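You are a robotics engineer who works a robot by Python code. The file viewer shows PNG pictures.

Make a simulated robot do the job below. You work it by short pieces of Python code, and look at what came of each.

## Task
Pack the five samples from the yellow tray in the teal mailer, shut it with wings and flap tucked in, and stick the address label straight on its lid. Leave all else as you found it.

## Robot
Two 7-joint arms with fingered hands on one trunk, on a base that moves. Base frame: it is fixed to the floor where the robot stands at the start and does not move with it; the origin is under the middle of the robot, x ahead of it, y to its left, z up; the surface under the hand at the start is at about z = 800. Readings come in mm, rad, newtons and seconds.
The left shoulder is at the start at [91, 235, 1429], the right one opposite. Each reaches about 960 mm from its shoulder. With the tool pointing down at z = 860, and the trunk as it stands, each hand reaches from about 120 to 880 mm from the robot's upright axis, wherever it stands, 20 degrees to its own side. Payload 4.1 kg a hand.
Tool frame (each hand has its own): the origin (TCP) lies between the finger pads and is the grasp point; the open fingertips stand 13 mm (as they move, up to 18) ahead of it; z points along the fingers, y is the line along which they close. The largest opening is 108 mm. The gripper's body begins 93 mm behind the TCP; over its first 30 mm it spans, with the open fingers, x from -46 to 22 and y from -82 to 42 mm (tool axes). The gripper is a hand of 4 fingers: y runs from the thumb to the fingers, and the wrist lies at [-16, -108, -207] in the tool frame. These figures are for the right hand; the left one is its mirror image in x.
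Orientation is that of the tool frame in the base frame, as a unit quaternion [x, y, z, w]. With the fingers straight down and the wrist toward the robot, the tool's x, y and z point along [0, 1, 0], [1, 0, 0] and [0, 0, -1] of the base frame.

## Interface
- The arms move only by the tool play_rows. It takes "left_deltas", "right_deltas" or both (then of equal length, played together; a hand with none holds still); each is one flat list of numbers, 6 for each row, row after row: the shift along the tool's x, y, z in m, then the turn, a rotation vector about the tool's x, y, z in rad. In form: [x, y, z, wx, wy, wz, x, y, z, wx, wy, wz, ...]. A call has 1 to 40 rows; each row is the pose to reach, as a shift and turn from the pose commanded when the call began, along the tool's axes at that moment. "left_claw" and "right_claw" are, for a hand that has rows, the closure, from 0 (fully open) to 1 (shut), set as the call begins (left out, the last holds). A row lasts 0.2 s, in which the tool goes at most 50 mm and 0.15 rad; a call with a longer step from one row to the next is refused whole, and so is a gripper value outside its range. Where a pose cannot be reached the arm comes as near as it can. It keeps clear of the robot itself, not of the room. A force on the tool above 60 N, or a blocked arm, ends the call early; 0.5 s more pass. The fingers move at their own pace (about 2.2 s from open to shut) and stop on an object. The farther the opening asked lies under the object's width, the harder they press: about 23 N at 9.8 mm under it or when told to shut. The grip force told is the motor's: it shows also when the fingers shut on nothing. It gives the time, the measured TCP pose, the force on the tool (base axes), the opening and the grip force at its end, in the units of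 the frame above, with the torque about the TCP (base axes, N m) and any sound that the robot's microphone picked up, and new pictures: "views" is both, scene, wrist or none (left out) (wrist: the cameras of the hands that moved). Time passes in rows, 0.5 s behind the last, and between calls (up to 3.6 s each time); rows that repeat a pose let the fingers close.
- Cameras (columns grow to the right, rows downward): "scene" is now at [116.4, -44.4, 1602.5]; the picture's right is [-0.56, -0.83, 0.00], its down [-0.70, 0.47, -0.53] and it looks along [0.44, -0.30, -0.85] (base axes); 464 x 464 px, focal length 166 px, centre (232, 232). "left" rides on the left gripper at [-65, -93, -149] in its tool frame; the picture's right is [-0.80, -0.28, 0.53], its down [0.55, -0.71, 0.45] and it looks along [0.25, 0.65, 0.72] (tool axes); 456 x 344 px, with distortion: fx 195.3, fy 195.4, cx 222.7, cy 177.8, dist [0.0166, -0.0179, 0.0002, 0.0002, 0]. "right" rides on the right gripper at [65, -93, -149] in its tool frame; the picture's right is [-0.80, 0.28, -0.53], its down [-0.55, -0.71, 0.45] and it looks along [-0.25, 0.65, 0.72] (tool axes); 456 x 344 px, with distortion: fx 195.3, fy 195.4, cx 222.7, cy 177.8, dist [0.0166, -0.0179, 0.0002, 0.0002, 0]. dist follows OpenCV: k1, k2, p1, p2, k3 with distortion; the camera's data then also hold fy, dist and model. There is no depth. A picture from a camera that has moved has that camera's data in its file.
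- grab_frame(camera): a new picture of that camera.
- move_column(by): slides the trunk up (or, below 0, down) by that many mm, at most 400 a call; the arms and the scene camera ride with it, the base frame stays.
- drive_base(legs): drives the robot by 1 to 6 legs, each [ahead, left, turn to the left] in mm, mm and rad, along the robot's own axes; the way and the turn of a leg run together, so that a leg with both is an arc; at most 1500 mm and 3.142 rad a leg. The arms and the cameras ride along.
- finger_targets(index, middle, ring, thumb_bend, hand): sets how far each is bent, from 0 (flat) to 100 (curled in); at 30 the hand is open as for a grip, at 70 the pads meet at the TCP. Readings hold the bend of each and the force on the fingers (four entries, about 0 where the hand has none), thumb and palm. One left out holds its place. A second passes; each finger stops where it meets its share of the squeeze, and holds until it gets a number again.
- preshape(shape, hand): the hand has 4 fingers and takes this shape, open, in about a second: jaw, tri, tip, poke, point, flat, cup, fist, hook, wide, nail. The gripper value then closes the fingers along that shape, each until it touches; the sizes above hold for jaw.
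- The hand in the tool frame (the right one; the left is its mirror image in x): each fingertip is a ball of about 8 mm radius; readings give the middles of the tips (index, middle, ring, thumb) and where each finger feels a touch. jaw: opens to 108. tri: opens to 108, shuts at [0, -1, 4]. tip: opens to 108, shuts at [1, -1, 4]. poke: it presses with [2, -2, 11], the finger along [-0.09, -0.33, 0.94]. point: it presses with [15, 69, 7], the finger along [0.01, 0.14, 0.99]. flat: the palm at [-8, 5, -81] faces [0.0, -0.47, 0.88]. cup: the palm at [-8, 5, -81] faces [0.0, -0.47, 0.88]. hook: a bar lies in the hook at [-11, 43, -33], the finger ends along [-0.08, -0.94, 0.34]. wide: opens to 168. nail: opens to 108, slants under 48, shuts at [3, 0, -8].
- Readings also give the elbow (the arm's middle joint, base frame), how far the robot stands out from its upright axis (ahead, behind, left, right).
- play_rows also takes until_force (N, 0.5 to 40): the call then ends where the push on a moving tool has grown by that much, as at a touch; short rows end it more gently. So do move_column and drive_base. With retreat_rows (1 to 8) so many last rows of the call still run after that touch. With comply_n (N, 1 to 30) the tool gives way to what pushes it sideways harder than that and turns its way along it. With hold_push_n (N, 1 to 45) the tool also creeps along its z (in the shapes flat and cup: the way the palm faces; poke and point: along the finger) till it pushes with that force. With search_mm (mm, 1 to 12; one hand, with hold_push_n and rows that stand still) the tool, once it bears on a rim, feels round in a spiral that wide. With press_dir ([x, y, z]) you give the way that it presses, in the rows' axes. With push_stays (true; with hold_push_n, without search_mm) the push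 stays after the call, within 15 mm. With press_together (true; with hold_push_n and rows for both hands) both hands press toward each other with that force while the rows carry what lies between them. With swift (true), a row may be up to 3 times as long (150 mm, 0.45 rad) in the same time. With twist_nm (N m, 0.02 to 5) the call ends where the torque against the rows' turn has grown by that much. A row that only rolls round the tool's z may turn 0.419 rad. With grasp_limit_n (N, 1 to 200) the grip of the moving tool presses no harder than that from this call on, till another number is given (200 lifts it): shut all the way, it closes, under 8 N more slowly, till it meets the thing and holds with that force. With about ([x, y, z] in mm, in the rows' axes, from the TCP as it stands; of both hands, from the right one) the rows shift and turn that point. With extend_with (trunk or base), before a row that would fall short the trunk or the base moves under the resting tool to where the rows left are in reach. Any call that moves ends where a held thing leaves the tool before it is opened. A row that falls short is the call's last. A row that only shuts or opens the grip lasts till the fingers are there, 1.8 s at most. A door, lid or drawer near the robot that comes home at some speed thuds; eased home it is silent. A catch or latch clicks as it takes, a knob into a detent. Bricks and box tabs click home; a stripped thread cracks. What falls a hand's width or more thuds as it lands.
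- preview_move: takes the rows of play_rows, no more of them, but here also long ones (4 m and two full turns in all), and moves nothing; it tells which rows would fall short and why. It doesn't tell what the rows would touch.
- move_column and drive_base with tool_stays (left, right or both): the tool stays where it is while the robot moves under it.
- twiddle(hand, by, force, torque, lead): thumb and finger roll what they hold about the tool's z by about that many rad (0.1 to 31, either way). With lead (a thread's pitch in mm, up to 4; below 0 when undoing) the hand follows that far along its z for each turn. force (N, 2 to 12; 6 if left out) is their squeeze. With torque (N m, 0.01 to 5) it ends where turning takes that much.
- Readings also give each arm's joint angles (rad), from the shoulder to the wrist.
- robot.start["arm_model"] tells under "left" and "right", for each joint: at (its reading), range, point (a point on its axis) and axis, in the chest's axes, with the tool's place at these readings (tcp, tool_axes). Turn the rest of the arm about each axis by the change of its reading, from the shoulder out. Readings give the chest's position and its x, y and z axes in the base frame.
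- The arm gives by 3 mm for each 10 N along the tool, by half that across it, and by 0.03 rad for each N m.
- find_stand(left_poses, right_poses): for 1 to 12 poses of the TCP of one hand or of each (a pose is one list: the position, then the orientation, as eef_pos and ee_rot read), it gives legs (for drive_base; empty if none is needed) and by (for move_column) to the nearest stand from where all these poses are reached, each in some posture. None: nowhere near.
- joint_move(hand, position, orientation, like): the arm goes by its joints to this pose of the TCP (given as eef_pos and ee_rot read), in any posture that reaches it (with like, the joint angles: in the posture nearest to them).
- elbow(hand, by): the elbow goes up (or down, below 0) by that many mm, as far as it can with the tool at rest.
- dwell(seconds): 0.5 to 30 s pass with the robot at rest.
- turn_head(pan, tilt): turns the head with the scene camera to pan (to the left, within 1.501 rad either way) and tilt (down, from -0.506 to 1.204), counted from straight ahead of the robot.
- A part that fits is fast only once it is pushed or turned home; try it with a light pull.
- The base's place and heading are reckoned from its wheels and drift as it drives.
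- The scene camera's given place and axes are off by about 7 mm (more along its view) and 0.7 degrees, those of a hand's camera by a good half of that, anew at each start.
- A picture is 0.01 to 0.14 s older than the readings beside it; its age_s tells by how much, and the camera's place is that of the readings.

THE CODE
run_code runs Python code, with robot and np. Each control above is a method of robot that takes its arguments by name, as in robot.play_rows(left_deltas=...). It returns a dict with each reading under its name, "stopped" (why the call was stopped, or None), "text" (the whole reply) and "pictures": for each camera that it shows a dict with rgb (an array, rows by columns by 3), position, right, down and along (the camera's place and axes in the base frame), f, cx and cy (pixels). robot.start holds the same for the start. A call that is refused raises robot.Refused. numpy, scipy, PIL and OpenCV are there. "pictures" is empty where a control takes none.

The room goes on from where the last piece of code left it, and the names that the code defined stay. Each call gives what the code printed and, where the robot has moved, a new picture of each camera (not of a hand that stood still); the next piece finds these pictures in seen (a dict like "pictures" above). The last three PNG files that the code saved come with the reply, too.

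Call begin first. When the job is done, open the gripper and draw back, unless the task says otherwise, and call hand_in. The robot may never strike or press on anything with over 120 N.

Request:
begin()

```text
The code runs in /workdir/runs/start0.
t: 0.0
left_eef_pos: [673.3, -30.5, 1028.5]
left_ee_rot: [0.707, 0.707, -0.001, -0.002]
left_wrist_force: [0.7, -0.6, -0.4]
left_ft_torque: [-0.02, 0.01, 0.01]
left_opening: 107.6
left_grip_force: 0.0
left_shape: jaw
left_bend: [30.0, 30.0, 30.0, 30.0]
left_finger forces: [0.1, 0.1, 0.1, 0.0, 0.0, 0.0]
left_fingertips: [[-8.9, 60.8, 3.6], [10.9, 61.1, 4.0], [27.9, 61.6, 0.4], [6.9, -61.2, 2.1]]
left_joint angles: [1.297, 0.471, -1.656, 1.648, 0.613, -1.208, 1.772]
left_elbow: [458.8, 299.3, 1340.9]
right_eef_pos: [420.6, -481.8, 1081.5]
right_ee_rot: [0.707, 0.707, -0.001, -0.002]
right_wrist_force: [0.3, 0.7, 0.2]
right_ft_torque: [0.0, 0.04, 0.02]
right_opening: 107.9
right_grip_force: 0.2
right_shape: jaw
right_bend: [30.0, 30.0, 30.0, 30.0]
right_finger forces: [0.0, 0.0, 0.0, 0.1, 0.1, 0.1]
right_fingertips: [[9.6, 61.1, 3.5], [-10.0, 61.2, 4.3], [-28.3, 62.8, 0.4], [-6.9, -60.3, 2.1]]
right_joint angles: [-0.702, 1.916, -0.195, 2.213, -0.017, -0.396, 1.815]
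right_elbow: [86.5, -608.1, 1519.3]
trunk travel left (down, up): [-920.0, 20.0]
robot x, y, heading: [2.6, -0.1, -0.001]
stands out: [756.0, 289.0, 368.0, 685.0]
chest position: [4.1, -2.7, 1414.7]
chest axes: [[1.0, 0.0, -0.0034], [0.0, 1.0, 0.002], [0.0034, -0.002, 1.0]]
head pan, tilt: [-0.595, 1.005]
at 0 s; pictures: scene, right, left
```

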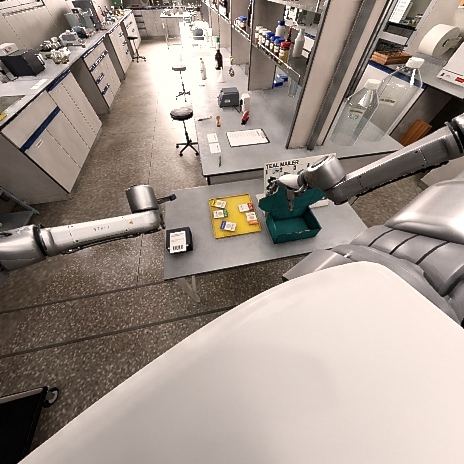

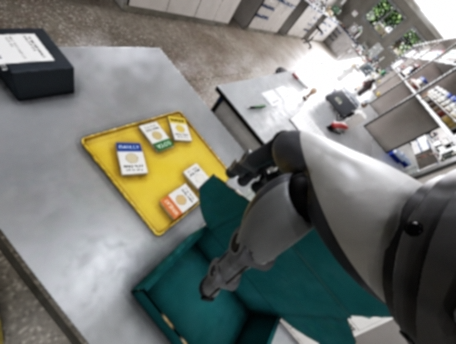

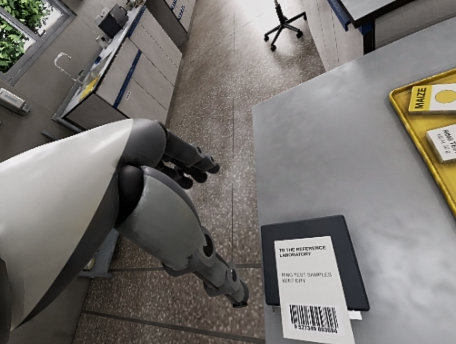

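```python
import numpy as np, cv2, os
from PIL import Image
print(os.getcwd())
S=robot.start
print(S.keys())
for k,p in S['pictures'].items():
    print(k,{a:(b if a!='rgb' else b.shape) for a,b in p.items()})
print(S['arm_model'])
def save(p,name,scale=2,crop=None):
    im=p['rgb'] if isinstance(p,dict) else p
    if crop: im=im[crop[1]:crop[3],crop[0]:crop[2]]
    im=cv2.resize(np.ascontiguousarray(im),None,fx=scale,fy=scale,interpolation=cv2.INTER_CUBIC)
    Image.fromarray(im).save(name)
save(S['pictures']['scene'],'a.png',5,(150,130,370,300))
save(S['pictures']['right'],'b.png',2.5)
save(S['pictures']['left'],'c.png',2.5)
```

```text
/workdir/runs/start0
dict_keys(['stopped', 'text', 't', 'left_eef_pos', 'left_ee_rot', 'left_wrist_force', 'left_ft_torque', 'left_opening', 'left_grip_force', 'left_shape', 'left_bend', 'left_finger forces', 'left_fingertips', 'left_joint angles', 'left_elbow', 'right_eef_pos', 'right_ee_rot', 'right_wrist_force', 'right_ft_torque', 'right_opening', 'right_grip_force', 'right_shape', 'right_bend', 'right_finger forces', 'right_fingertips', 'right_joint angles', 'right_elbow', 'trunk travel left (down, up)', 'robot x, y, heading', 'stands out', 'chest position', 'chest axes', 'head pan, tilt', 'pictures', 'arm_model'])
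scene {'position': array([ 116.4,  -44.4, 1602.5]), 'right': array([-5.602e-01, -8.284e-01,  2.000e-04]), 'down': array([-0.7015,  0.4743, -0.5319]), 'along': array([ 0.4405, -0.2981, -0.8468]), 'f': 166.2, 'cx': 232.0, 'cy': 232.0, 'age_s': 0.028, 'rgb': (464, 464, 3)}
right {'position': array([ 328.5, -417.3, 1231.5]), 'right': array([ 0.2843, -0.7975,  0.5321]), 'down': array([-0.7056, -0.5498, -0.447 ]), 'along': array([ 0.649 , -0.2483, -0.7191]), 'f': 195.3, 'cx': 222.7, 'cy': 177.8, 'fy': 195.4, 'dist': array([ 0.0166, -0.0179,  0.0002,  0.0002,  0.    ]), 'model': 'radial', 'age_s': 0.019, 'rgb': (344, 456, 3)}
left {'position': array([ 579.9,  -94.4, 1177.6]), 'right': array([-0.2817, -0.7984, -0.5323]), 'down': array([-0.7076,  0.5475, -0.4467]), 'along': array([ 0.6481,  0.2508, -0.7191]), 'f': 195.3, 'cx': 222.7, 'cy': 177.8, 'fy': 195.4, 'dist': array([ 0.0166, -0.0179,  0.0002,  0.0002,  0.    ]), 'model': 'radial', 'age_s': 0.029, 'rgb': (344, 456, 3)}
{'left': {'at': [1.29765, 0.47141, -1.65649, 1.64846, 0.61226, -1.20707, 1.77203], 'range': [[-1.15192, 2.96706], [-0.40143, 2.56563], [-2.56563, 2.56563], [0.03491, 2.51327], [-2.86234, 2.86234], [-2.00713, 2.00713], [-3.00197, 3.00197]], 'point': [[65.2, 168.5, 0.2], [86.1, 237.4, 15.3], [195.2, 265.1, -7.8], [454.1, 301.3, -74.5], [491.5, 209.8, -123.4], [557.6, -8.8, -173.0], [590.9, -8.9, -216.7]], 'axis': [[0.001, -0.9559, -0.2936], [0.2667, -0.2827, 0.9214], [-0.9495, -0.2411, 0.2008], [-0.2798, 0.3611, -0.8895], [-0.0679, 0.9168, 0.3935], [-0.7794, 0.1975, -0.5946], [-0.6063, 0.0018, 0.7952]], 'slides': [False, False, False, False, False, False, False], 'tcp': [667.0, -25.5, -379.3], 'tool_axes': [[-0.0008, 1.0, -0.0029], [1.0, 0.0008, 0.0056], [0.0056, -0.0029, -1.0]]}, 'right': {'at': [-0.7025, 1.91655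, -0.19478, 2.21325, -0.01815, -0.39619, 1.81602], 'range': [[-1.15192, 2.96706], [-0.40143, 2.56563], [-2.56563, 2.56563], [0.03491, 2.51327], [-2.86234, 2.86234], [-2.00713, 2.00713], [-3.00197, 3.00197]], 'point': [[65.2, -162.9, 0.8], [51.2, -234.9, 5.9], [54.4, -343.3, 43.8], [81.8, -603.7, 109.0], [145.6, -592.7, 19.8], [304.6, -493.2, -119.7], [337.9, -493.3, -163.4]], 'axis': [[-0.001, -0.9548, 0.2974], [-0.7654, 0.1921, 0.6143], [0.0285, -0.9434, 0.3306], [0.779, 0.2282, 0.5841], [0.4845, 0.3723, -0.7916], [0.7716, 0.2445, 0.5873], [0.606, -0.002, -0.7954]], 'slides': [False, False, False, False, False, False, False], 'tcp': [413.9, -477.5, -326.1], 'tool_axes': [[-0.0002, 1.0, -0.0027], [1.0, 0.0003, 0.0053], [0.0053, -0.0027, -1.0]]}}
at 0 s; pictures: a.png, b.png, c.png
```

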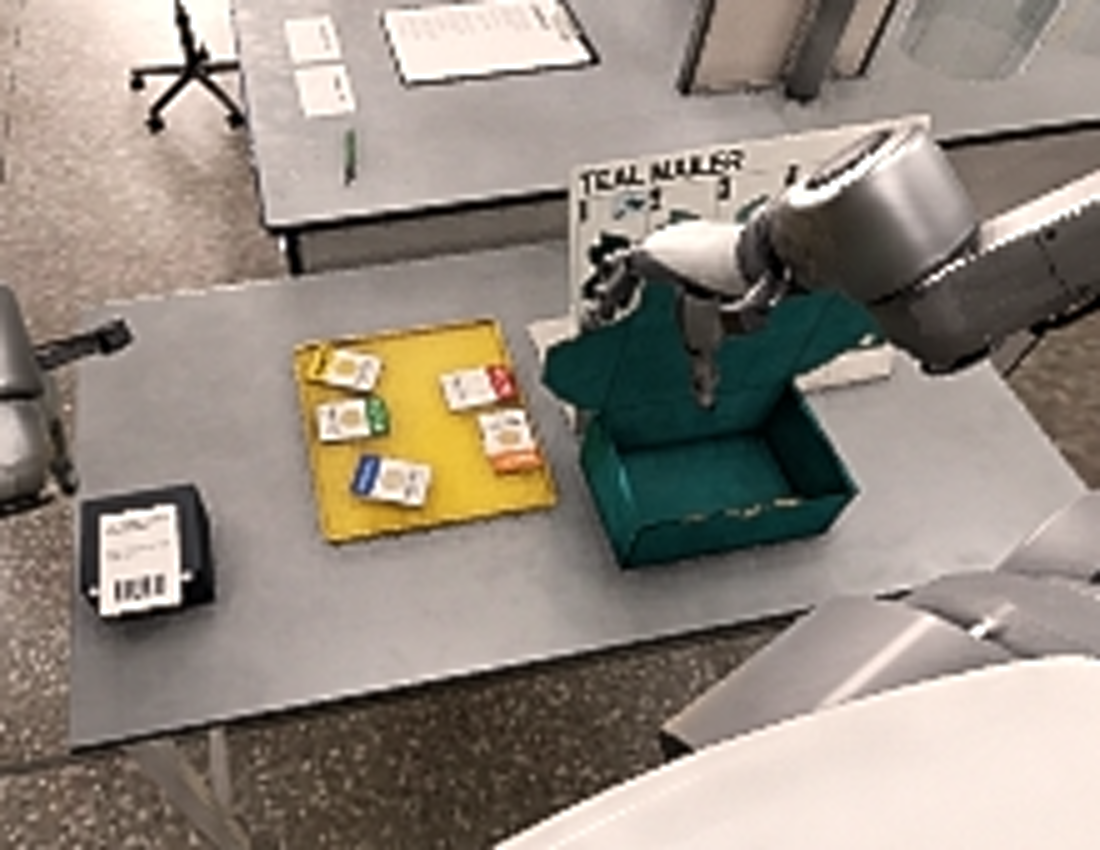

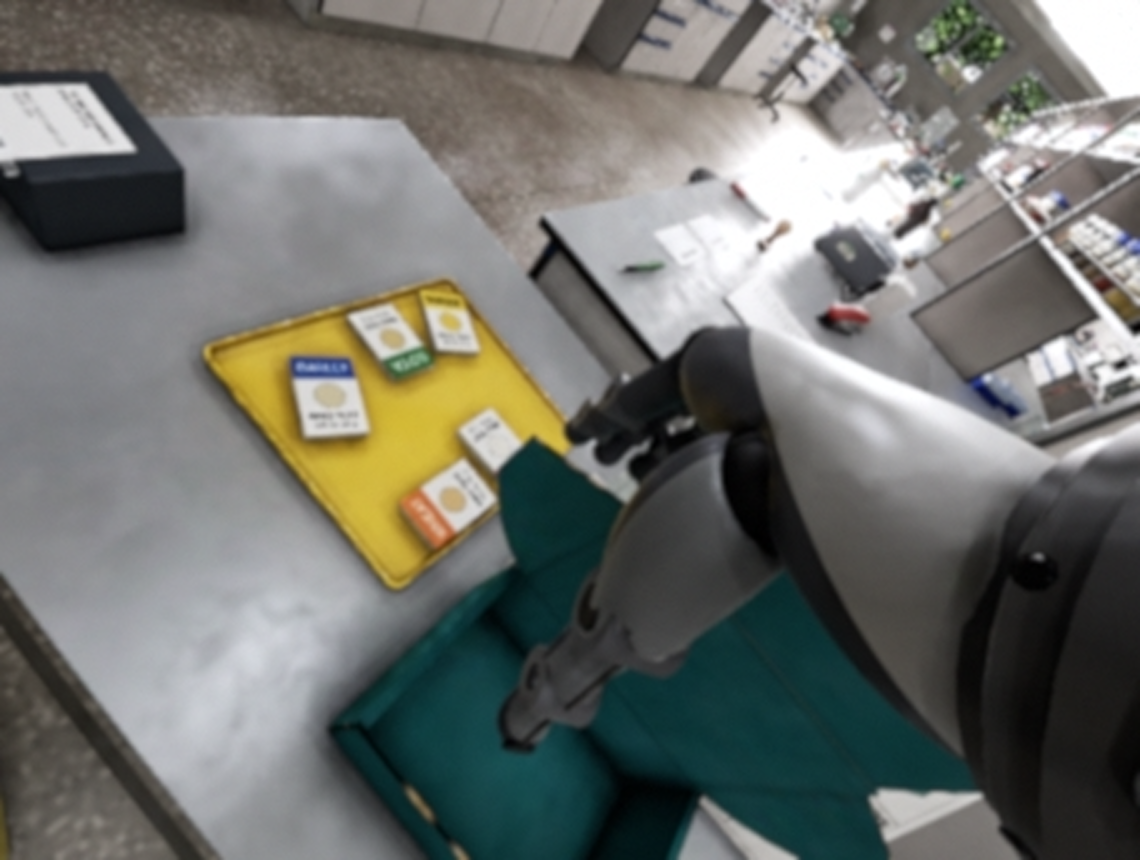

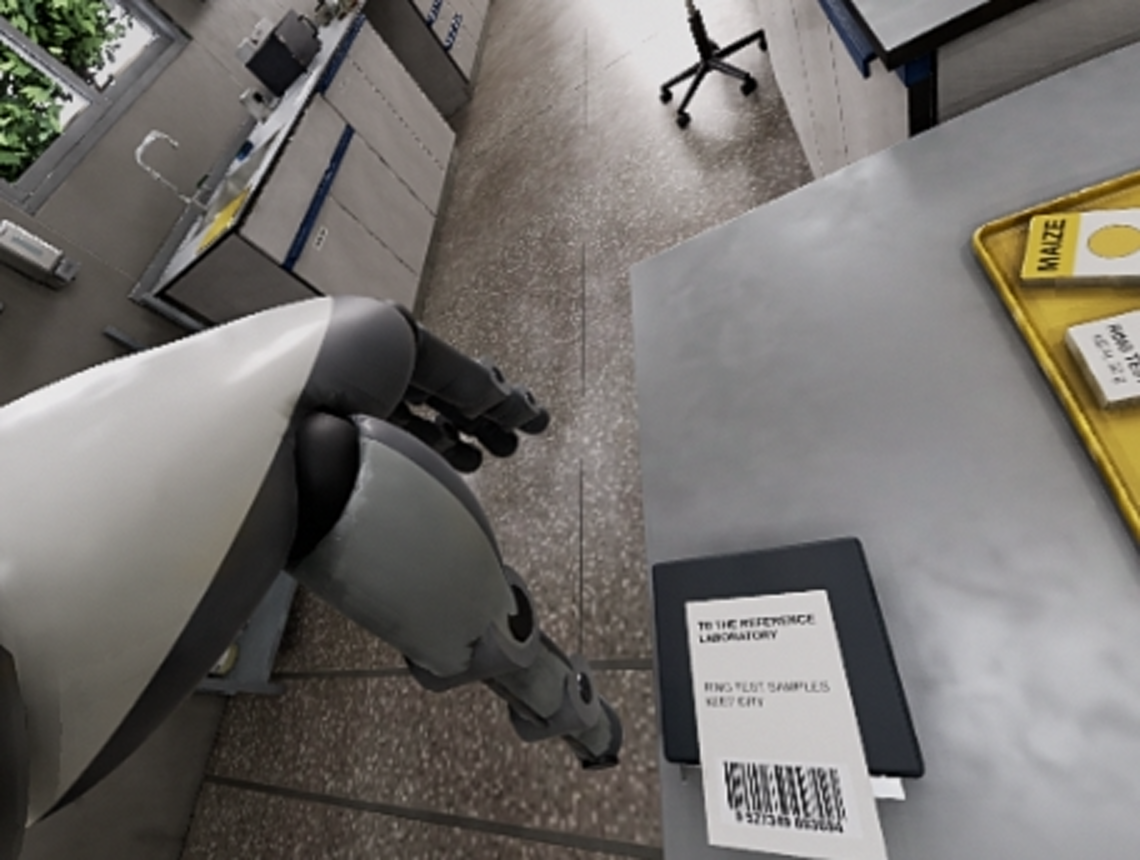

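```python
from scipy.spatial.transform import Rotation as Rot
np.set_printoptions(precision=3,suppress=True)
def cam(p):
    R=np.stack([p['right'],p['down'],p['along']],1)
    K=np.array([[p['f'],0,p['cx']],[0,p.get('fy',p['f']),p['cy']],[0,0,1.]])
    d=np.array(p.get('dist',np.zeros(5)),float)
    return np.array(p['position'],float),R,K,d
def proj(p,X):
    o,R,K,d=cam(p); X=np.atleast_2d(np.array(X,float))
    c=(X-o)@R
    x=c[:,0]/c[:,2]; y=c[:,1]/c[:,2]; r2=x*x+y*y
    k=1+d[0]*r2+d[1]*r2*r2
    xd=x*k+2*d[2]*x*y+d[3]*(r2+2*x*x); yd=y*k+d[2]*(r2+2*y*y)+2*d[3]*x*y
    uv=np.stack([K[0,0]*xd+K[0,2],K[1,1]*yd+K[1,2]],1)
    bad=(c[:,2]<=0)|((r2>3)&(d[1]!=0))
    uv[bad]=-1000
    return uv
def ray(p,u,v):
    o,R,K,d=cam(p)
    n=cv2.undistortPoints(np.array([[[u,v]]],float),K,d)[0,0]
    r=R@np.array([n[0],n[1],1.]); return o,r/np.linalg.norm(r)
def onz(p,u,v,z):
    o,r=ray(p,u,v); return o+r*(z-o[2])/r[2]
def tri(*obs):
    A=np.zeros((3,3));b=np.zeros(3);L=[]
    for p,u,v in obs:
        o,r=ray(p,u,v);M=np.eye(3)-np.outer(r,r);A+=M;b+=M@o;L.append((o,M))
    X=np.linalg.solve(A,b)
    return X,[round(float(np.linalg.norm(M@(X-o))),1) for o,M in L]
P0=S['pictures']
sc=P0['scene']
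def s5(u,v): return (150+(u+.5)/5-.5,130+(v+.5)/5-.5)
def z25(u,v): return ((u+.5)/2.5-.5,(v+.5)/2.5-.5)
for n,uv in dict(tFL=(72,750),tBL=(80,308),tFR=(1095,560),tray1=(330,543),tray2=(553,503),tray3=(497,322),tray4=(296,347),box1=(622,568),box2=(825,535)).items():
    print(n,onz(sc,*s5(*uv),800))
print(tri((sc,*s5(80,308)),(P0['right'],*z25(402,120)),(P0['left'],*z25(632,265))))
print(tri((sc,*s5(296,347)),(P0['right'],*z25(449,280)),(P0['left'],*z25(974,232))))
print(tri((sc,*s5(330,543)),(P0['right'],*z25(205,350))))
print(tri((sc,*s5(193,485)),(P0['right'],*z25(106,72)),(P0['left'],*z25(858,538))))
print(tri((sc,*s5(618,532)),(P0['right'],*z25(333,726))))
```

```text
tFL [492.9    97.494 800.   ]
tBL [1053.58 -138.03  800.  ]
tFR [  61.109 -914.776  800.   ]
tray1 [ 551.243 -228.355  800.   ]
tray2 [ 453.281 -467.876  800.   ]
tray3 [ 717.961 -588.07   800.   ]
tray4 [ 828.788 -343.911  800.   ]
box1 [ 345.222 -476.732  800.   ]
box2 [ 249.311 -693.427  800.   ]
(array([1084.292, -140.516,  792.947]), [14.6, 4.9, 12.0])
(array([ 843.877, -346.779,  800.437]), [11.6, 1.8, 10.2])
(array([ 567.833, -231.824,  792.048]), [10.8, 10.8])
(array([ 633.119, -119.082,  938.137]), [22.3, 9.6, 18.7])
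(array([ 366.342, -479.368,  843.992]), [1.5, 1.5])
at 0 s; pictures: none, as the robot has not moved
```

```python
last=S
def upd(r):
    global last
    last=r
    return r
def pose(h,r=None):
    r=r or last
    return np.array(r[h+'_eef_pos'],float),Rot.from_quat(r[h+'_ee_rot']).as_matrix()
def brief(r=None,hands=('left','right')):
    r=r or last
    print('t',r['t'],'stopped:',r['stopped'])
    for h in hands:
        print(' ',h,r[h+'_eef_pos'],r[h+'_ee_rot'],'F',r[h+'_wrist_force'],'open',r[h+'_opening'],'grip',r[h+'_grip_force'],'ff',r[h+'_finger forces'])
    for k in r:
        if 'sound' in k or 'heard' in k: print('  ',k,r[k])
def path_rows(h,wps,step=40,astep=0.12,n=None):
    # wps: list of (pos,R) ; returns rows relative to the current pose
    p0,R0=pose(h); rows=[]; pa,Ra=p0,R0
    for i,(p,R) in enumerate(wps):
        p=pa if p is None else np.array(p,float); R=Ra if R is None else R
        rv=Rot.from_matrix(Ra.T@R).as_rotvec()
        k=max(1,int(np.ceil(np.linalg.norm(p-pa)/step)),int(np.ceil(np.linalg.norm(rv)/astep))) if n is None else n[i]
        for j in range(1,k+1):
            pp=pa+(p-pa)*j/k; RR=Ra@Rot.from_rotvec(rv*j/k).as_matrix()
            rows.append(np.r_[R0.T@(pp-p0)/1000,Rot.from_matrix(R0.T@RR).as_rotvec()])
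        pa,Ra=p,R
    return rows
def flat(rows): return [float(x) for r in rows for x in r]
def go(h,pos=None,R=None,claw=None,step=40,astep=0.12,hold=0,wps=None,quiet=False,**kw):
    rows=path_rows(h,wps or [(pos,R)],step,astep)
    rows+= [rows[-1]]*hold
    a={h+'_deltas':flat(rows)}
    if claw is not None: a[h+'_claw']=claw
    r=upd(robot.play_rows(**a,**kw))
    if not quiet: brief(r,(h,))
    return r
def prev(h,pos=None,R=None,wps=None):
    rows=path_rows(h,wps or [(pos,R)],45,0.14)
    r=robot.preview_move(**{h+'_deltas':flat(rows)})
    print(r['text']); return r
def Rz(a): return Rot.from_euler('z',a,degrees=True).as_matrix()
def Rx(a): return Rot.from_euler('x',a,degrees=True).as_matrix()
def Ry(a): return Rot.from_euler('y',a,degrees=True).as_matrix()
DOWN=np.array([[0,1,0],[1,0,0],[0,0,-1.]]).T
def grab(c):
    r=robot.grab_frame(camera=c); return r['pictures'][c]
r=go('right',[330,-560,1120],Rz(-10)@DOWN,views='both')
print(r['text'])
save(r['pictures']['scene'],'a.png',5,(150,130,370,300))
save(r['pictures']['right'],'b.png',2.5)
```

```text
t 2.3 stopped: None
  right [325.8, -559.3, 1124.1] [0.766, 0.642, 0.002, 0.003] F [-0.3, -0.2, 0.1] open 107.9 grip 0.0 ff [0.0, 0.1, 0.1, 0.0, 0.1, 0.1]
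t: 2.3
left_eef_pos: [672.9, -30.4, 1028.4]
left_ee_rot: [0.707, 0.708, -0.001, -0.002]
left_wrist_force: [-0.2, -0.2, -0.2]
left_ft_torque: [0.0, 0.0, 0.01]
left_opening: 107.6
left_grip_force: 0.1
left_shape: jaw
left_bend: [30.0, 30.0, 30.0, 30.0]
left_finger forces: [0.0, 0.0, 0.0, 0.0, 0.0, 0.0]
left_fingertips: [[-8.9, 60.8, 3.6], [10.9, 61.1, 4.0], [27.9, 61.6, 0.4], [6.9, -61.2, 2.1]]
left_joint angles: [1.299, 0.471, -1.656, 1.646, 0.616, -1.206, 1.77]
left_elbow: [464.4, 299.7, 1340.3]
right_eef_pos: [325.8, -559.3, 1124.1]
right_ee_rot: [0.766, 0.642, 0.002, 0.003]
right_wrist_force: [-0.3, -0.2, 0.1]
right_ft_torque: [-0.02, 0.0, 0.03]
right_opening: 107.9
right_grip_force: 0.0
right_shape: jaw
right_bend: [30.0, 30.0, 30.0, 30.0]
right_finger forces: [0.0, 0.1, 0.1, 0.0, 0.1, 0.1]
right_fingertips: [[9.6, 61.1, 3.5], [-10.0, 61.2, 4.3], [-28.3, 62.8, 0.4], [-6.9, -60.3, 2.1]]
right_joint angles: [-1.154, 1.3, 0.586, 2.389, 0.74, -0.698, 0.826]
right_elbow: [-116.6, -582.3, 1423.0]
right joints allow a turn about the tool's z of: [1.92, -3.84]
trunk travel left (down, up): [-920.0, 20.0]
robot x, y, heading: [2.6, -0.1, -0.001]
stands out: [755.0, 289.0, 368.0, 657.0]
chest position: [3.9, -2.5, 1412.6]
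chest axes: [[1.0, 0.0, -0.0026], [0.0, 1.0, 0.0019], [0.0026, -0.0019, 1.0]]
head pan, tilt: [-0.595, 1.005]
at 2 s; pictures: scene, right, a.png, b.png
```

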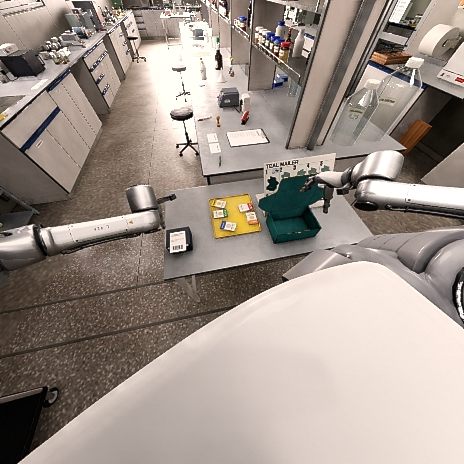

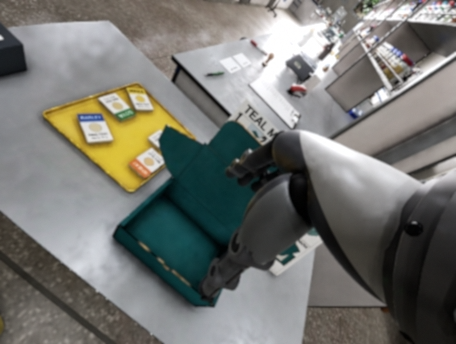

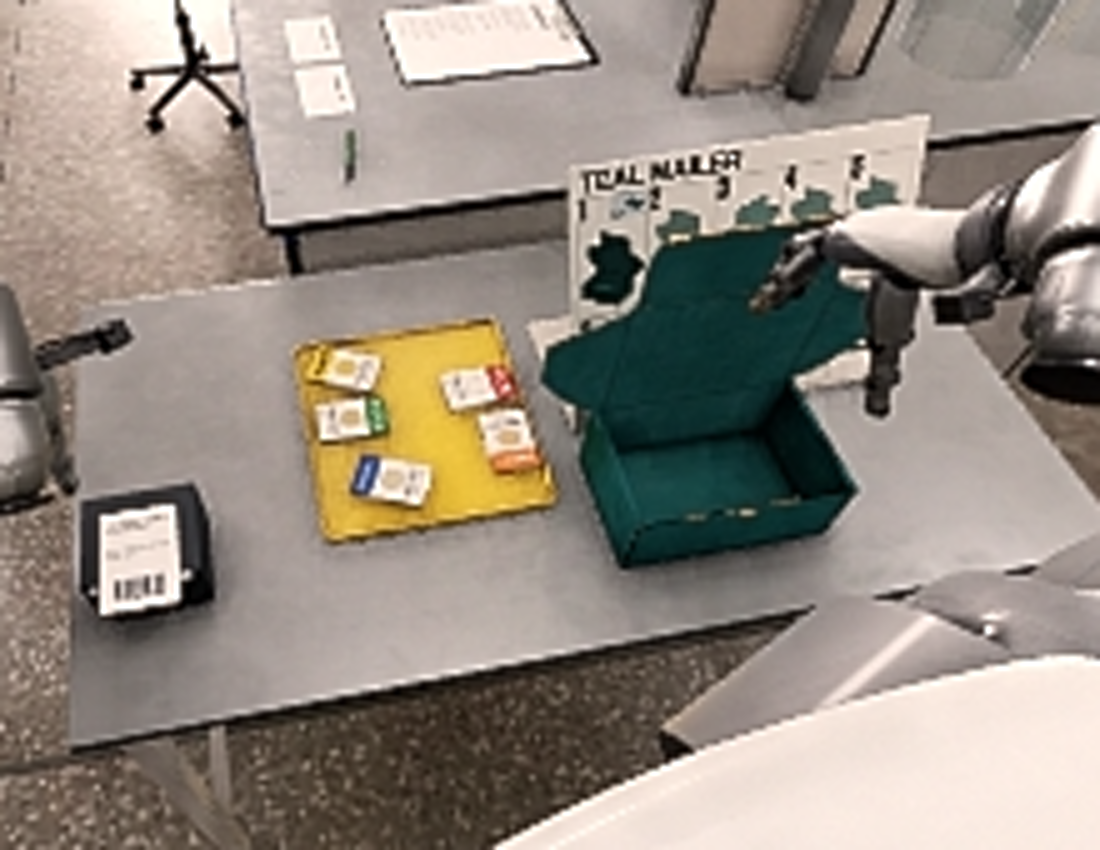

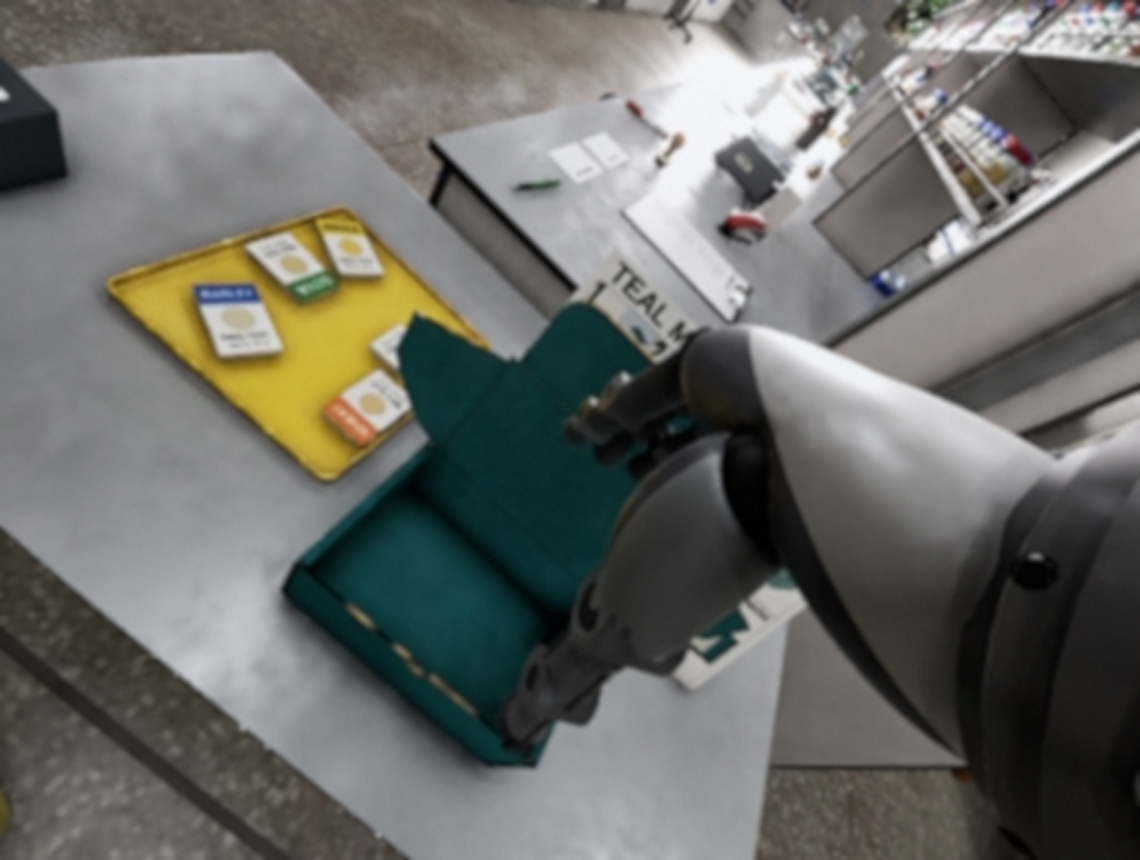

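```python
p1=seen['right']
print('lid wing tip',tri((P0['right'],*z25(533,438)),(p1,*z25(417,312))))
print('card TL',tri((sc,*s5(568,168)),(p1,*z25(612,245))))
print('lid TL',tri((sc,*s5(660,248)),(p1,*z25(572,303))))
def go2(wl,wr,step=40,astep=0.12,hold=0,lclaw=None,rclaw=None,quiet=False,**kw):
    # same number of waypoints for both, synchronised
    ns=[]
    st={'left':pose('left'),'right':pose('right')}
    for a,b in zip(wl,wr):
        k=1
        for h,(p,R) in (('left',a),('right',b)):
            pa,Ra=st[h]; p=pa if p is None else np.array(p,float); R=Ra if R is None else R
            k=max(k,int(np.ceil(np.linalg.norm(p-pa)/step)),int(np.ceil(Rot.from_matrix(Ra.T@R).magnitude()/astep)))
            st[h]=(p,R)
        ns.append(k)
    rl=path_rows('left',wl,n=ns); rr=path_rows('right',wr,n=ns)
    rl+=[rl[-1]]*hold; rr+=[rr[-1]]*hold
    a=dict(left_deltas=flat(rl),right_deltas=flat(rr))
    if lclaw is not None:a['left_claw']=lclaw
    if rclaw is not None:a['right_claw']=rclaw
    r=upd(robot.play_rows(**a,**kw))
    if not quiet: brief(r)
    return r
r=go2([([640,20,1120],DOWN),([520,250,1150],DOWN)],[([380,-500,1170],DOWN),([480,-330,1170],DOWN)])
print(r['stands out'])
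r=upd(robot.drive_base(legs=[[0,0,-0.403],[0,-330,0]]))
print(r['text'])
```

```text
lid wing tip (array([ 531.148, -480.276, 1000.141]), [0.6, 0.6])
card TL (array([ 649.073, -598.122, 1070.627]), [1.5, 1.5])
lid TL (array([ 476.711, -549.712, 1114.153]), [2.9, 2.9])
t 5.5 stopped: None
  left [520.8, 251.7, 1149.8] [0.707, 0.707, 0.001, 0.001] F [0.8, -0.5, 0.3] open 107.6 grip 0.1 ff [0.1, 0.0, 0.0, 0.0, 0.0, 0.0]
  right [480.4, -330.0, 1167.2] [0.707, 0.707, -0.002, -0.001] F [-0.4, 0.2, 0.6] open 107.9 grip 0.0 ff [0.0, 0.0, 0.1, 0.1, 0.0, 0.1]
[602.0, 289.0, 644.0, 621.0]
t: 9.1
left_eef_pos: [445.7, -277.7, 1151.1]
left_ee_rot: [0.835, 0.55, 0.001, 0.001]
left_wrist_force: [0.5, 0.5, -0.4]
left_ft_torque: [-0.02, 0.0, -0.01]
left_opening: 107.6
left_grip_force: 0.1
left_shape: jaw
left_bend: [30.0, 30.0, 30.0, 30.0]
left_finger forces: [0.1, 0.0, 0.0, 0.0, 0.0, 0.0]
left_fingertips: [[-8.9, 60.8, 3.6], [10.1, 61.7, 3.4], [27.9, 61.6, 0.4], [6.9, -61.2, 2.1]]
left_joint angles: [1.21, 1.4, -1.625, 2.499, 0.51, -1.171, 1.693]
left_elbow: [350.2, 105.7, 1456.3]
right_eef_pos: [180.2, -797.5, 1169.5]
right_ee_rot: [0.836, 0.549, -0.001, -0.002]
right_wrist_force: [0.7, -0.3, 0.8]
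right_ft_torque: [0.02, 0.01, 0.0]
right_opening: 107.9
right_grip_force: 0.1
right_shape: jaw
right_bend: [30.0, 30.0, 30.0, 30.0]
right_finger forces: [0.0, 0.0, 0.0, 0.0, 0.1, 0.0]
right_fingertips: [[9.6, 61.1, 3.5], [-10.0, 61.2, 4.3], [-28.3, 62.8, 0.4], [-6.9, -60.3, 2.1]]
right_joint angles: [-0.876, 2.325, 0.265, 2.424, 0.3, -0.648, 2.019]
right_elbow: [-154.1, -879.9, 1607.7]
trunk travel left (down, up): [-921.0, 19.0]
robot x, y, heading: [-135.6, -306.1, -0.413]
stands out: [602.0, 289.0, 646.0, 619.0]
chest position: [-127.2, -304.4, 1414.5]
chest axes: [[0.9181, -0.3964, -0.003], [0.3964, 0.9181, -0.0016], [0.0034, 0.0003, 1.0]]
head pan, tilt: [-0.595, 1.005]
at 9 s; pictures: scene, right, left
```

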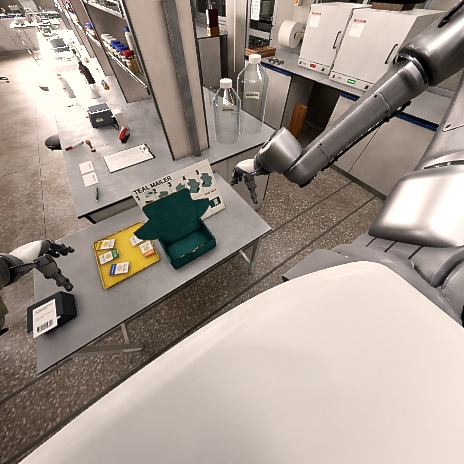

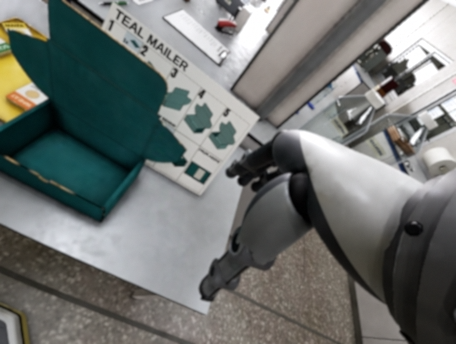

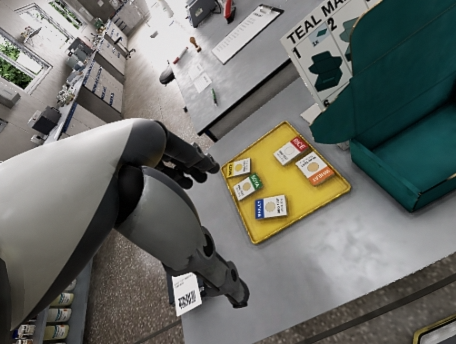

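```python
WA=-23.4
W=Rz(WA)   # W coords -> base
def cam(p):
    R=W.T@np.stack([p['right'],p['down'],p['along']],1)
    u,_,vt=np.linalg.svd(R); R=u@vt
    K=np.array([[p['f'],0,p['cx']],[0,p.get('fy',p['f']),p['cy']],[0,0,1.]])
    d=np.array(p.get('dist',np.zeros(5)),float)
    return W.T@np.array(p['position'],float),R,K,d
def pose(h,r=None):
    r=r or last
    return W.T@np.array(r[h+'_eef_pos'],float),W.T@Rot.from_quat(r[h+'_ee_rot']).as_matrix()
def brief(r=None,hands=('left','right')):
    r=r or last
    print('t',r['t'],'stopped:',r['stopped'])
    for h in hands:
        p,R=pose(h,r)
        print(' ',h,p.round(1),'y',R[:,1].round(2),'z',R[:,2].round(2),'F',(W.T@np.array(r[h+'_wrist_force'])).round(1),'open',r[h+'_opening'],'grip',r[h+'_grip_force'],'ff',r[h+'_finger forces'])
    for k in r:
        if any(s in k for s in('sound','heard','touch','micro')): print('  ',k,r[k])
def ortho(p,z,xr,yr,res=1.0,grid=50):
    xs=np.arange(xr[1],xr[0],-res); ys=np.arange(yr[1],yr[0],-res)
    X,Y=np.meshgrid(xs,ys,indexing='ij')
    uv=proj(p,np.stack([X.ravel(),Y.ravel(),np.full(X.size,z)],1)).reshape(*X.shape,2).astype(np.float32)
    im=cv2.remap(p['rgb'],uv[...,0],uv[...,1],cv2.INTER_CUBIC)
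    if grid:
        ov=im.copy()
        for x in range(int(np.ceil(xr[0]/grid))*grid,int(xr[1]),grid):
            r=int(round((xr[1]-x)/res)); cv2.line(ov,(0,r),(im.shape[1],r),(255,0,255),1); 
        for y in range(int(np.ceil(yr[0]/grid))*grid,int(yr[1]),grid):
            c=int(round((yr[1]-y)/res)); cv2.line(ov,(c,0),(c,im.shape[0]),(255,0,255),1)
        im=cv2.addWeighted(im,0.7,ov,0.3,0)
        for x in range(int(np.ceil(xr[0]/grid))*grid,int(xr[1]),grid):
            cv2.putText(im,str(x),(2,int((xr[1]-x)/res)-2),0,0.4,(255,0,0),1)
        for y in range(int(np.ceil(yr[0]/grid))*grid,int(yr[1]),grid):
            cv2.putText(im,str(y),(int((yr[1]-y)/res)+2,12),0,0.4,(255,0,0),1)
    return im
def sv(im,name): Image.fromarray(im).save(name)
pr2=seen['right']; pl2=seen['left']
r=upd(robot.turn_head(pan=0.0,tilt=0.85))
sc2=r['pictures']['scene']
brief()
print('base',W.T@np.r_[r['robot x, y, heading'][:2],0])
save(sc2,'a.png',4,(90,130,370,330))
sv(ortho(sc2,800,(350,1150),(-950,400),1.2,100),'b.png')
save(pl2,'c.png',2.5)
```

```text
t 10.5 stopped: None
  left [ 520.2  -80.1 1150.4] y [1. 0. 0.] z [ 0. -0. -1.] F [-1.2 -0.3  0.3] open 107.6 grip 0.1 ff [0.0, 0.0, 0.0, 0.1, 0.0, 0.0]
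  right [ 481.8 -661.7 1168.5] y [ 1. -0. -0.] z [-0.  0. -1.] F [-0.4 -0.1  0.5] open 107.9 grip 0.0 ff [0.0, 0.0, 0.0, 0.0, 0.0, 0.0]
base [  -2.96  -334.594    0.   ]
at 11 s; pictures: scene, a.png, b.png, c.png
```

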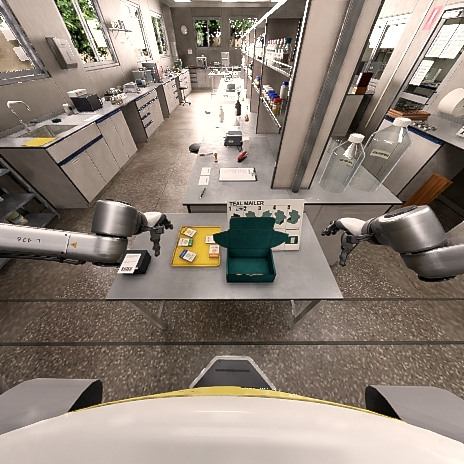

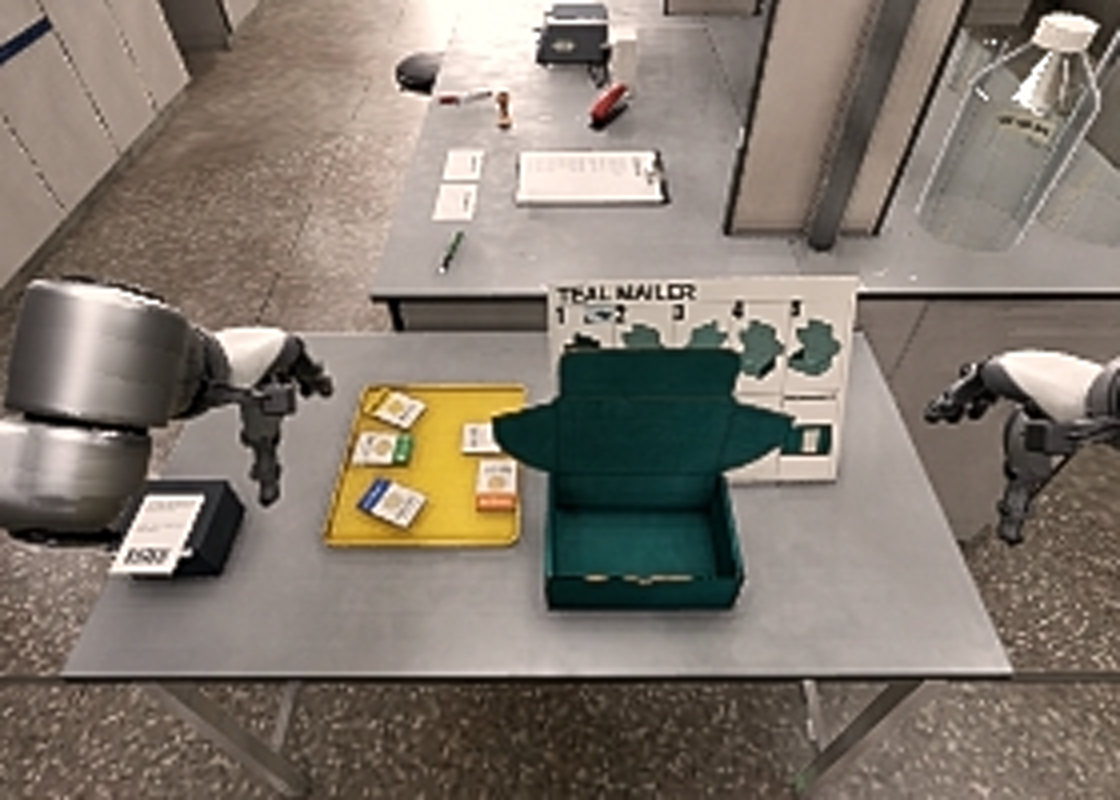

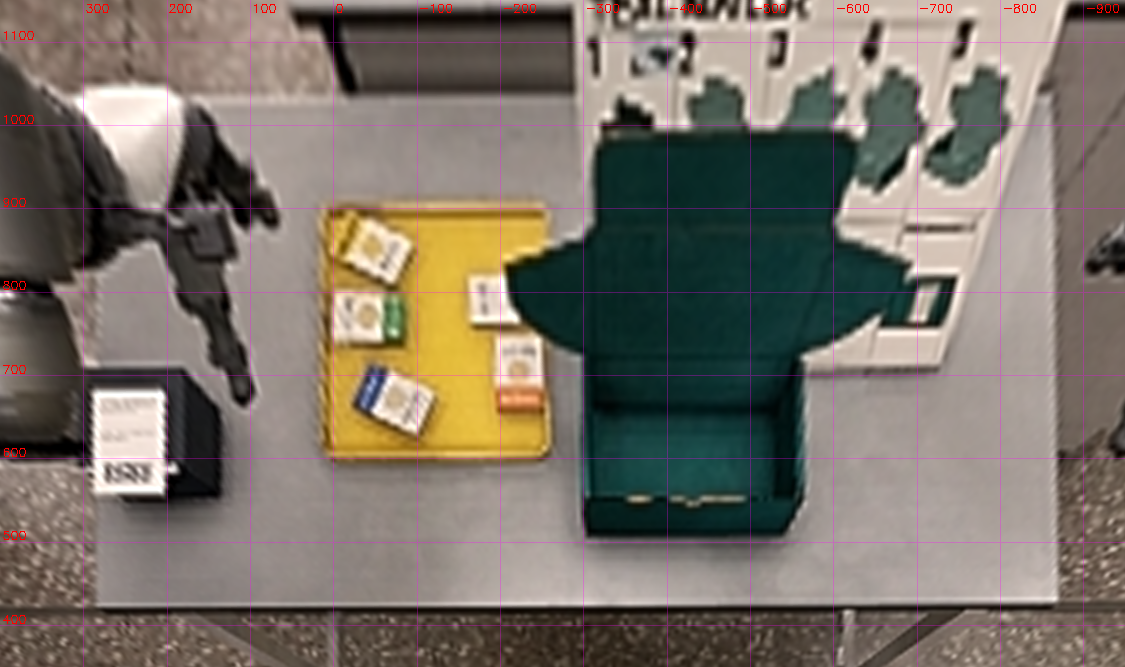

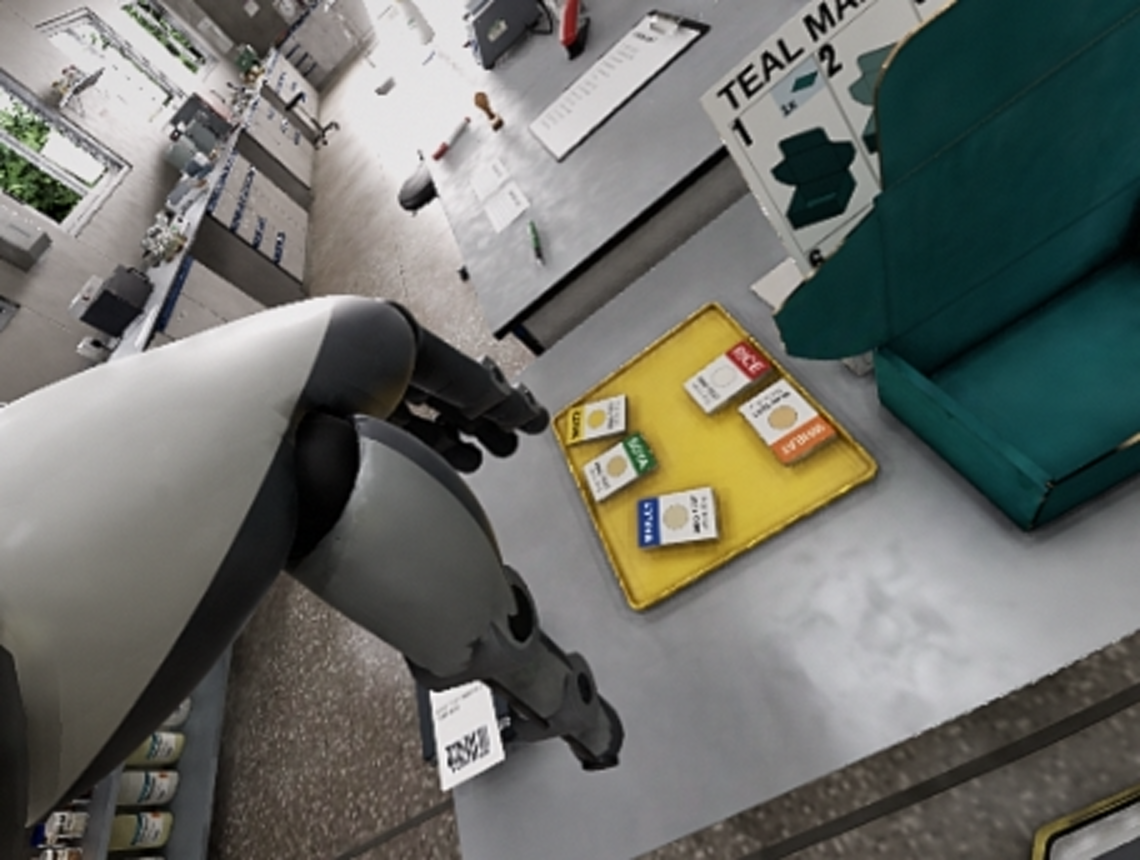

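```python
r=go('left',wps=[([560,-100,1200],DOWN),([700,-330,1200],DOWN)],views='both')
pl3=r['pictures']['left']
save(pl3,'a.png',3)
```

```text
t 12.9 stopped: None
  left [ 698.8 -330.7 1202.3] y [ 1. -0. -0.] z [-0.  0. -1.] F [-0.7 -0.5  1.3] open 107.7 grip 0.0 ff [0.0, 0.1, 0.0, 0.0, 0.0, 0.1]
at 13 s; pictures: scene, left, a.png
```

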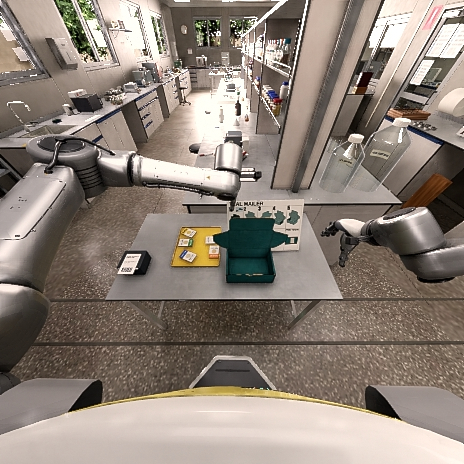

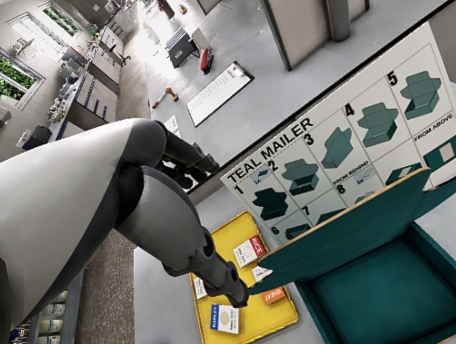

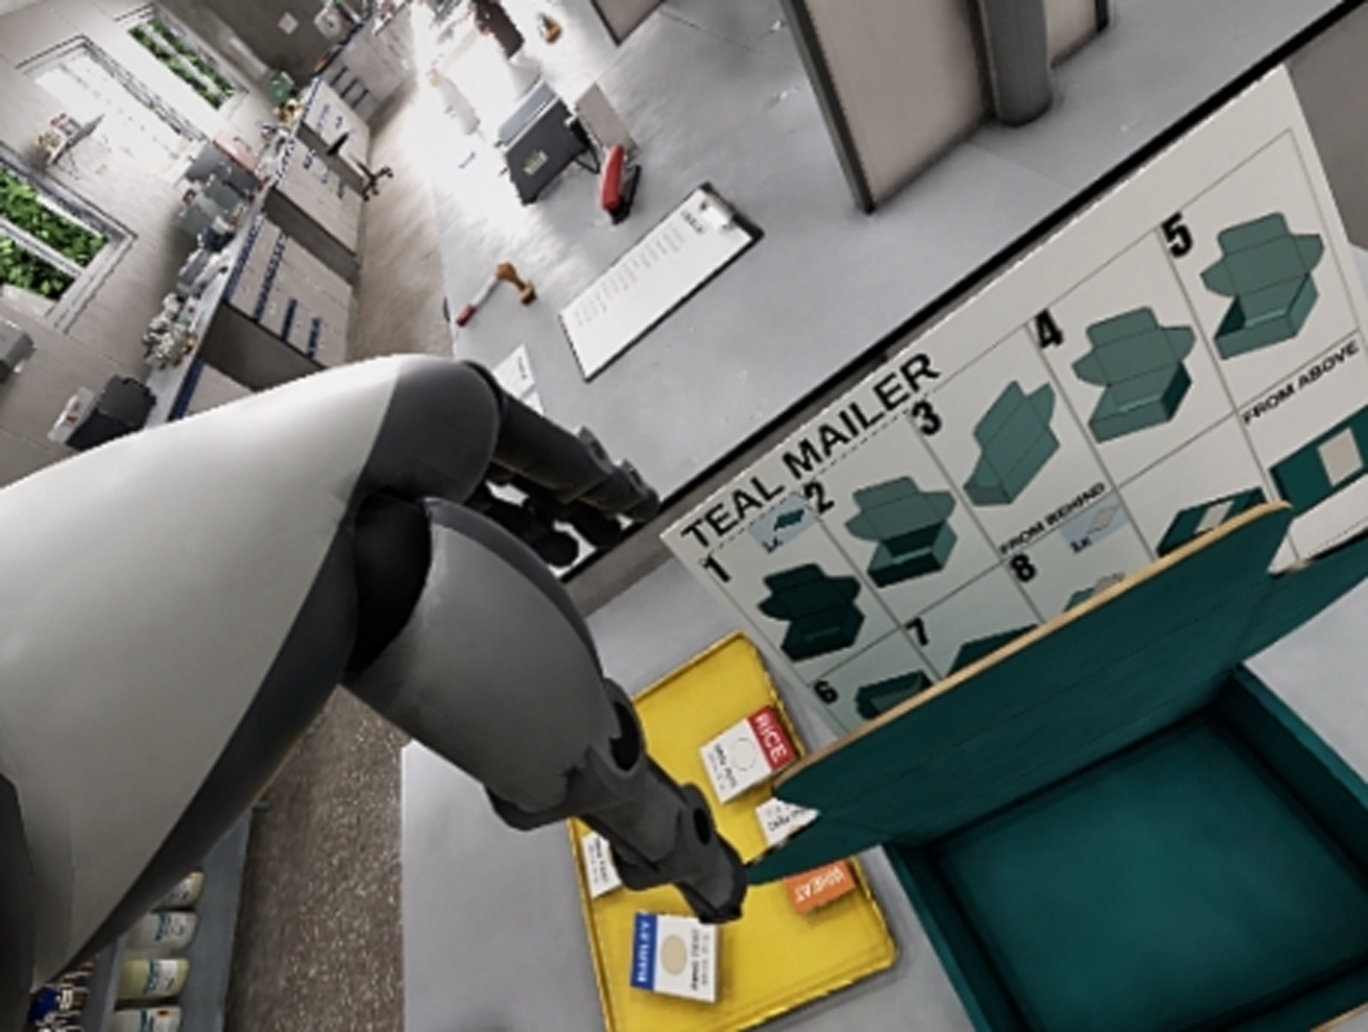

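```python
r=go('left',[800,-390,1190],DOWN,views='both')
pl4=r['pictures']['left']
save(pl4,'a.png',3)
def z3(u,v): return ((u+.5)/3-.5,(v+.5)/3-.5)
def s4(u,v): return (90+(u+.5)/4-.5,130+(v+.5)/4-.5)
print('card TL',tri((pl3,*z3(660,535)),(pl2,*z25(700,100)),(sc2,*s4(546,279))))
print('card TR',tri((pl3,*z3(1281,65)),(sc2,*s4(859,275))))
print('card BR',onz(sc2,*s4(835,481),800))
```

```text
t 14.1 stopped: None
  left [ 798.5 -389.3 1188.5] y [ 1. -0. -0.] z [-0.  0. -1.] F [-0.7  0.4 -0.4] open 107.7 grip 0.0 ff [0.1, 0.1, 0.0, 0.0, 0.0, 0.0]
card TL (array([ 856.234, -294.91 , 1069.486]), [5.1, 4.8, 9.8])
card TR (array([ 910.434, -746.331, 1034.667]), [9.0, 9.0])
card BR [ 708.61  -726.136  800.   ]
at 14 s; pictures: scene, left, a.png
```

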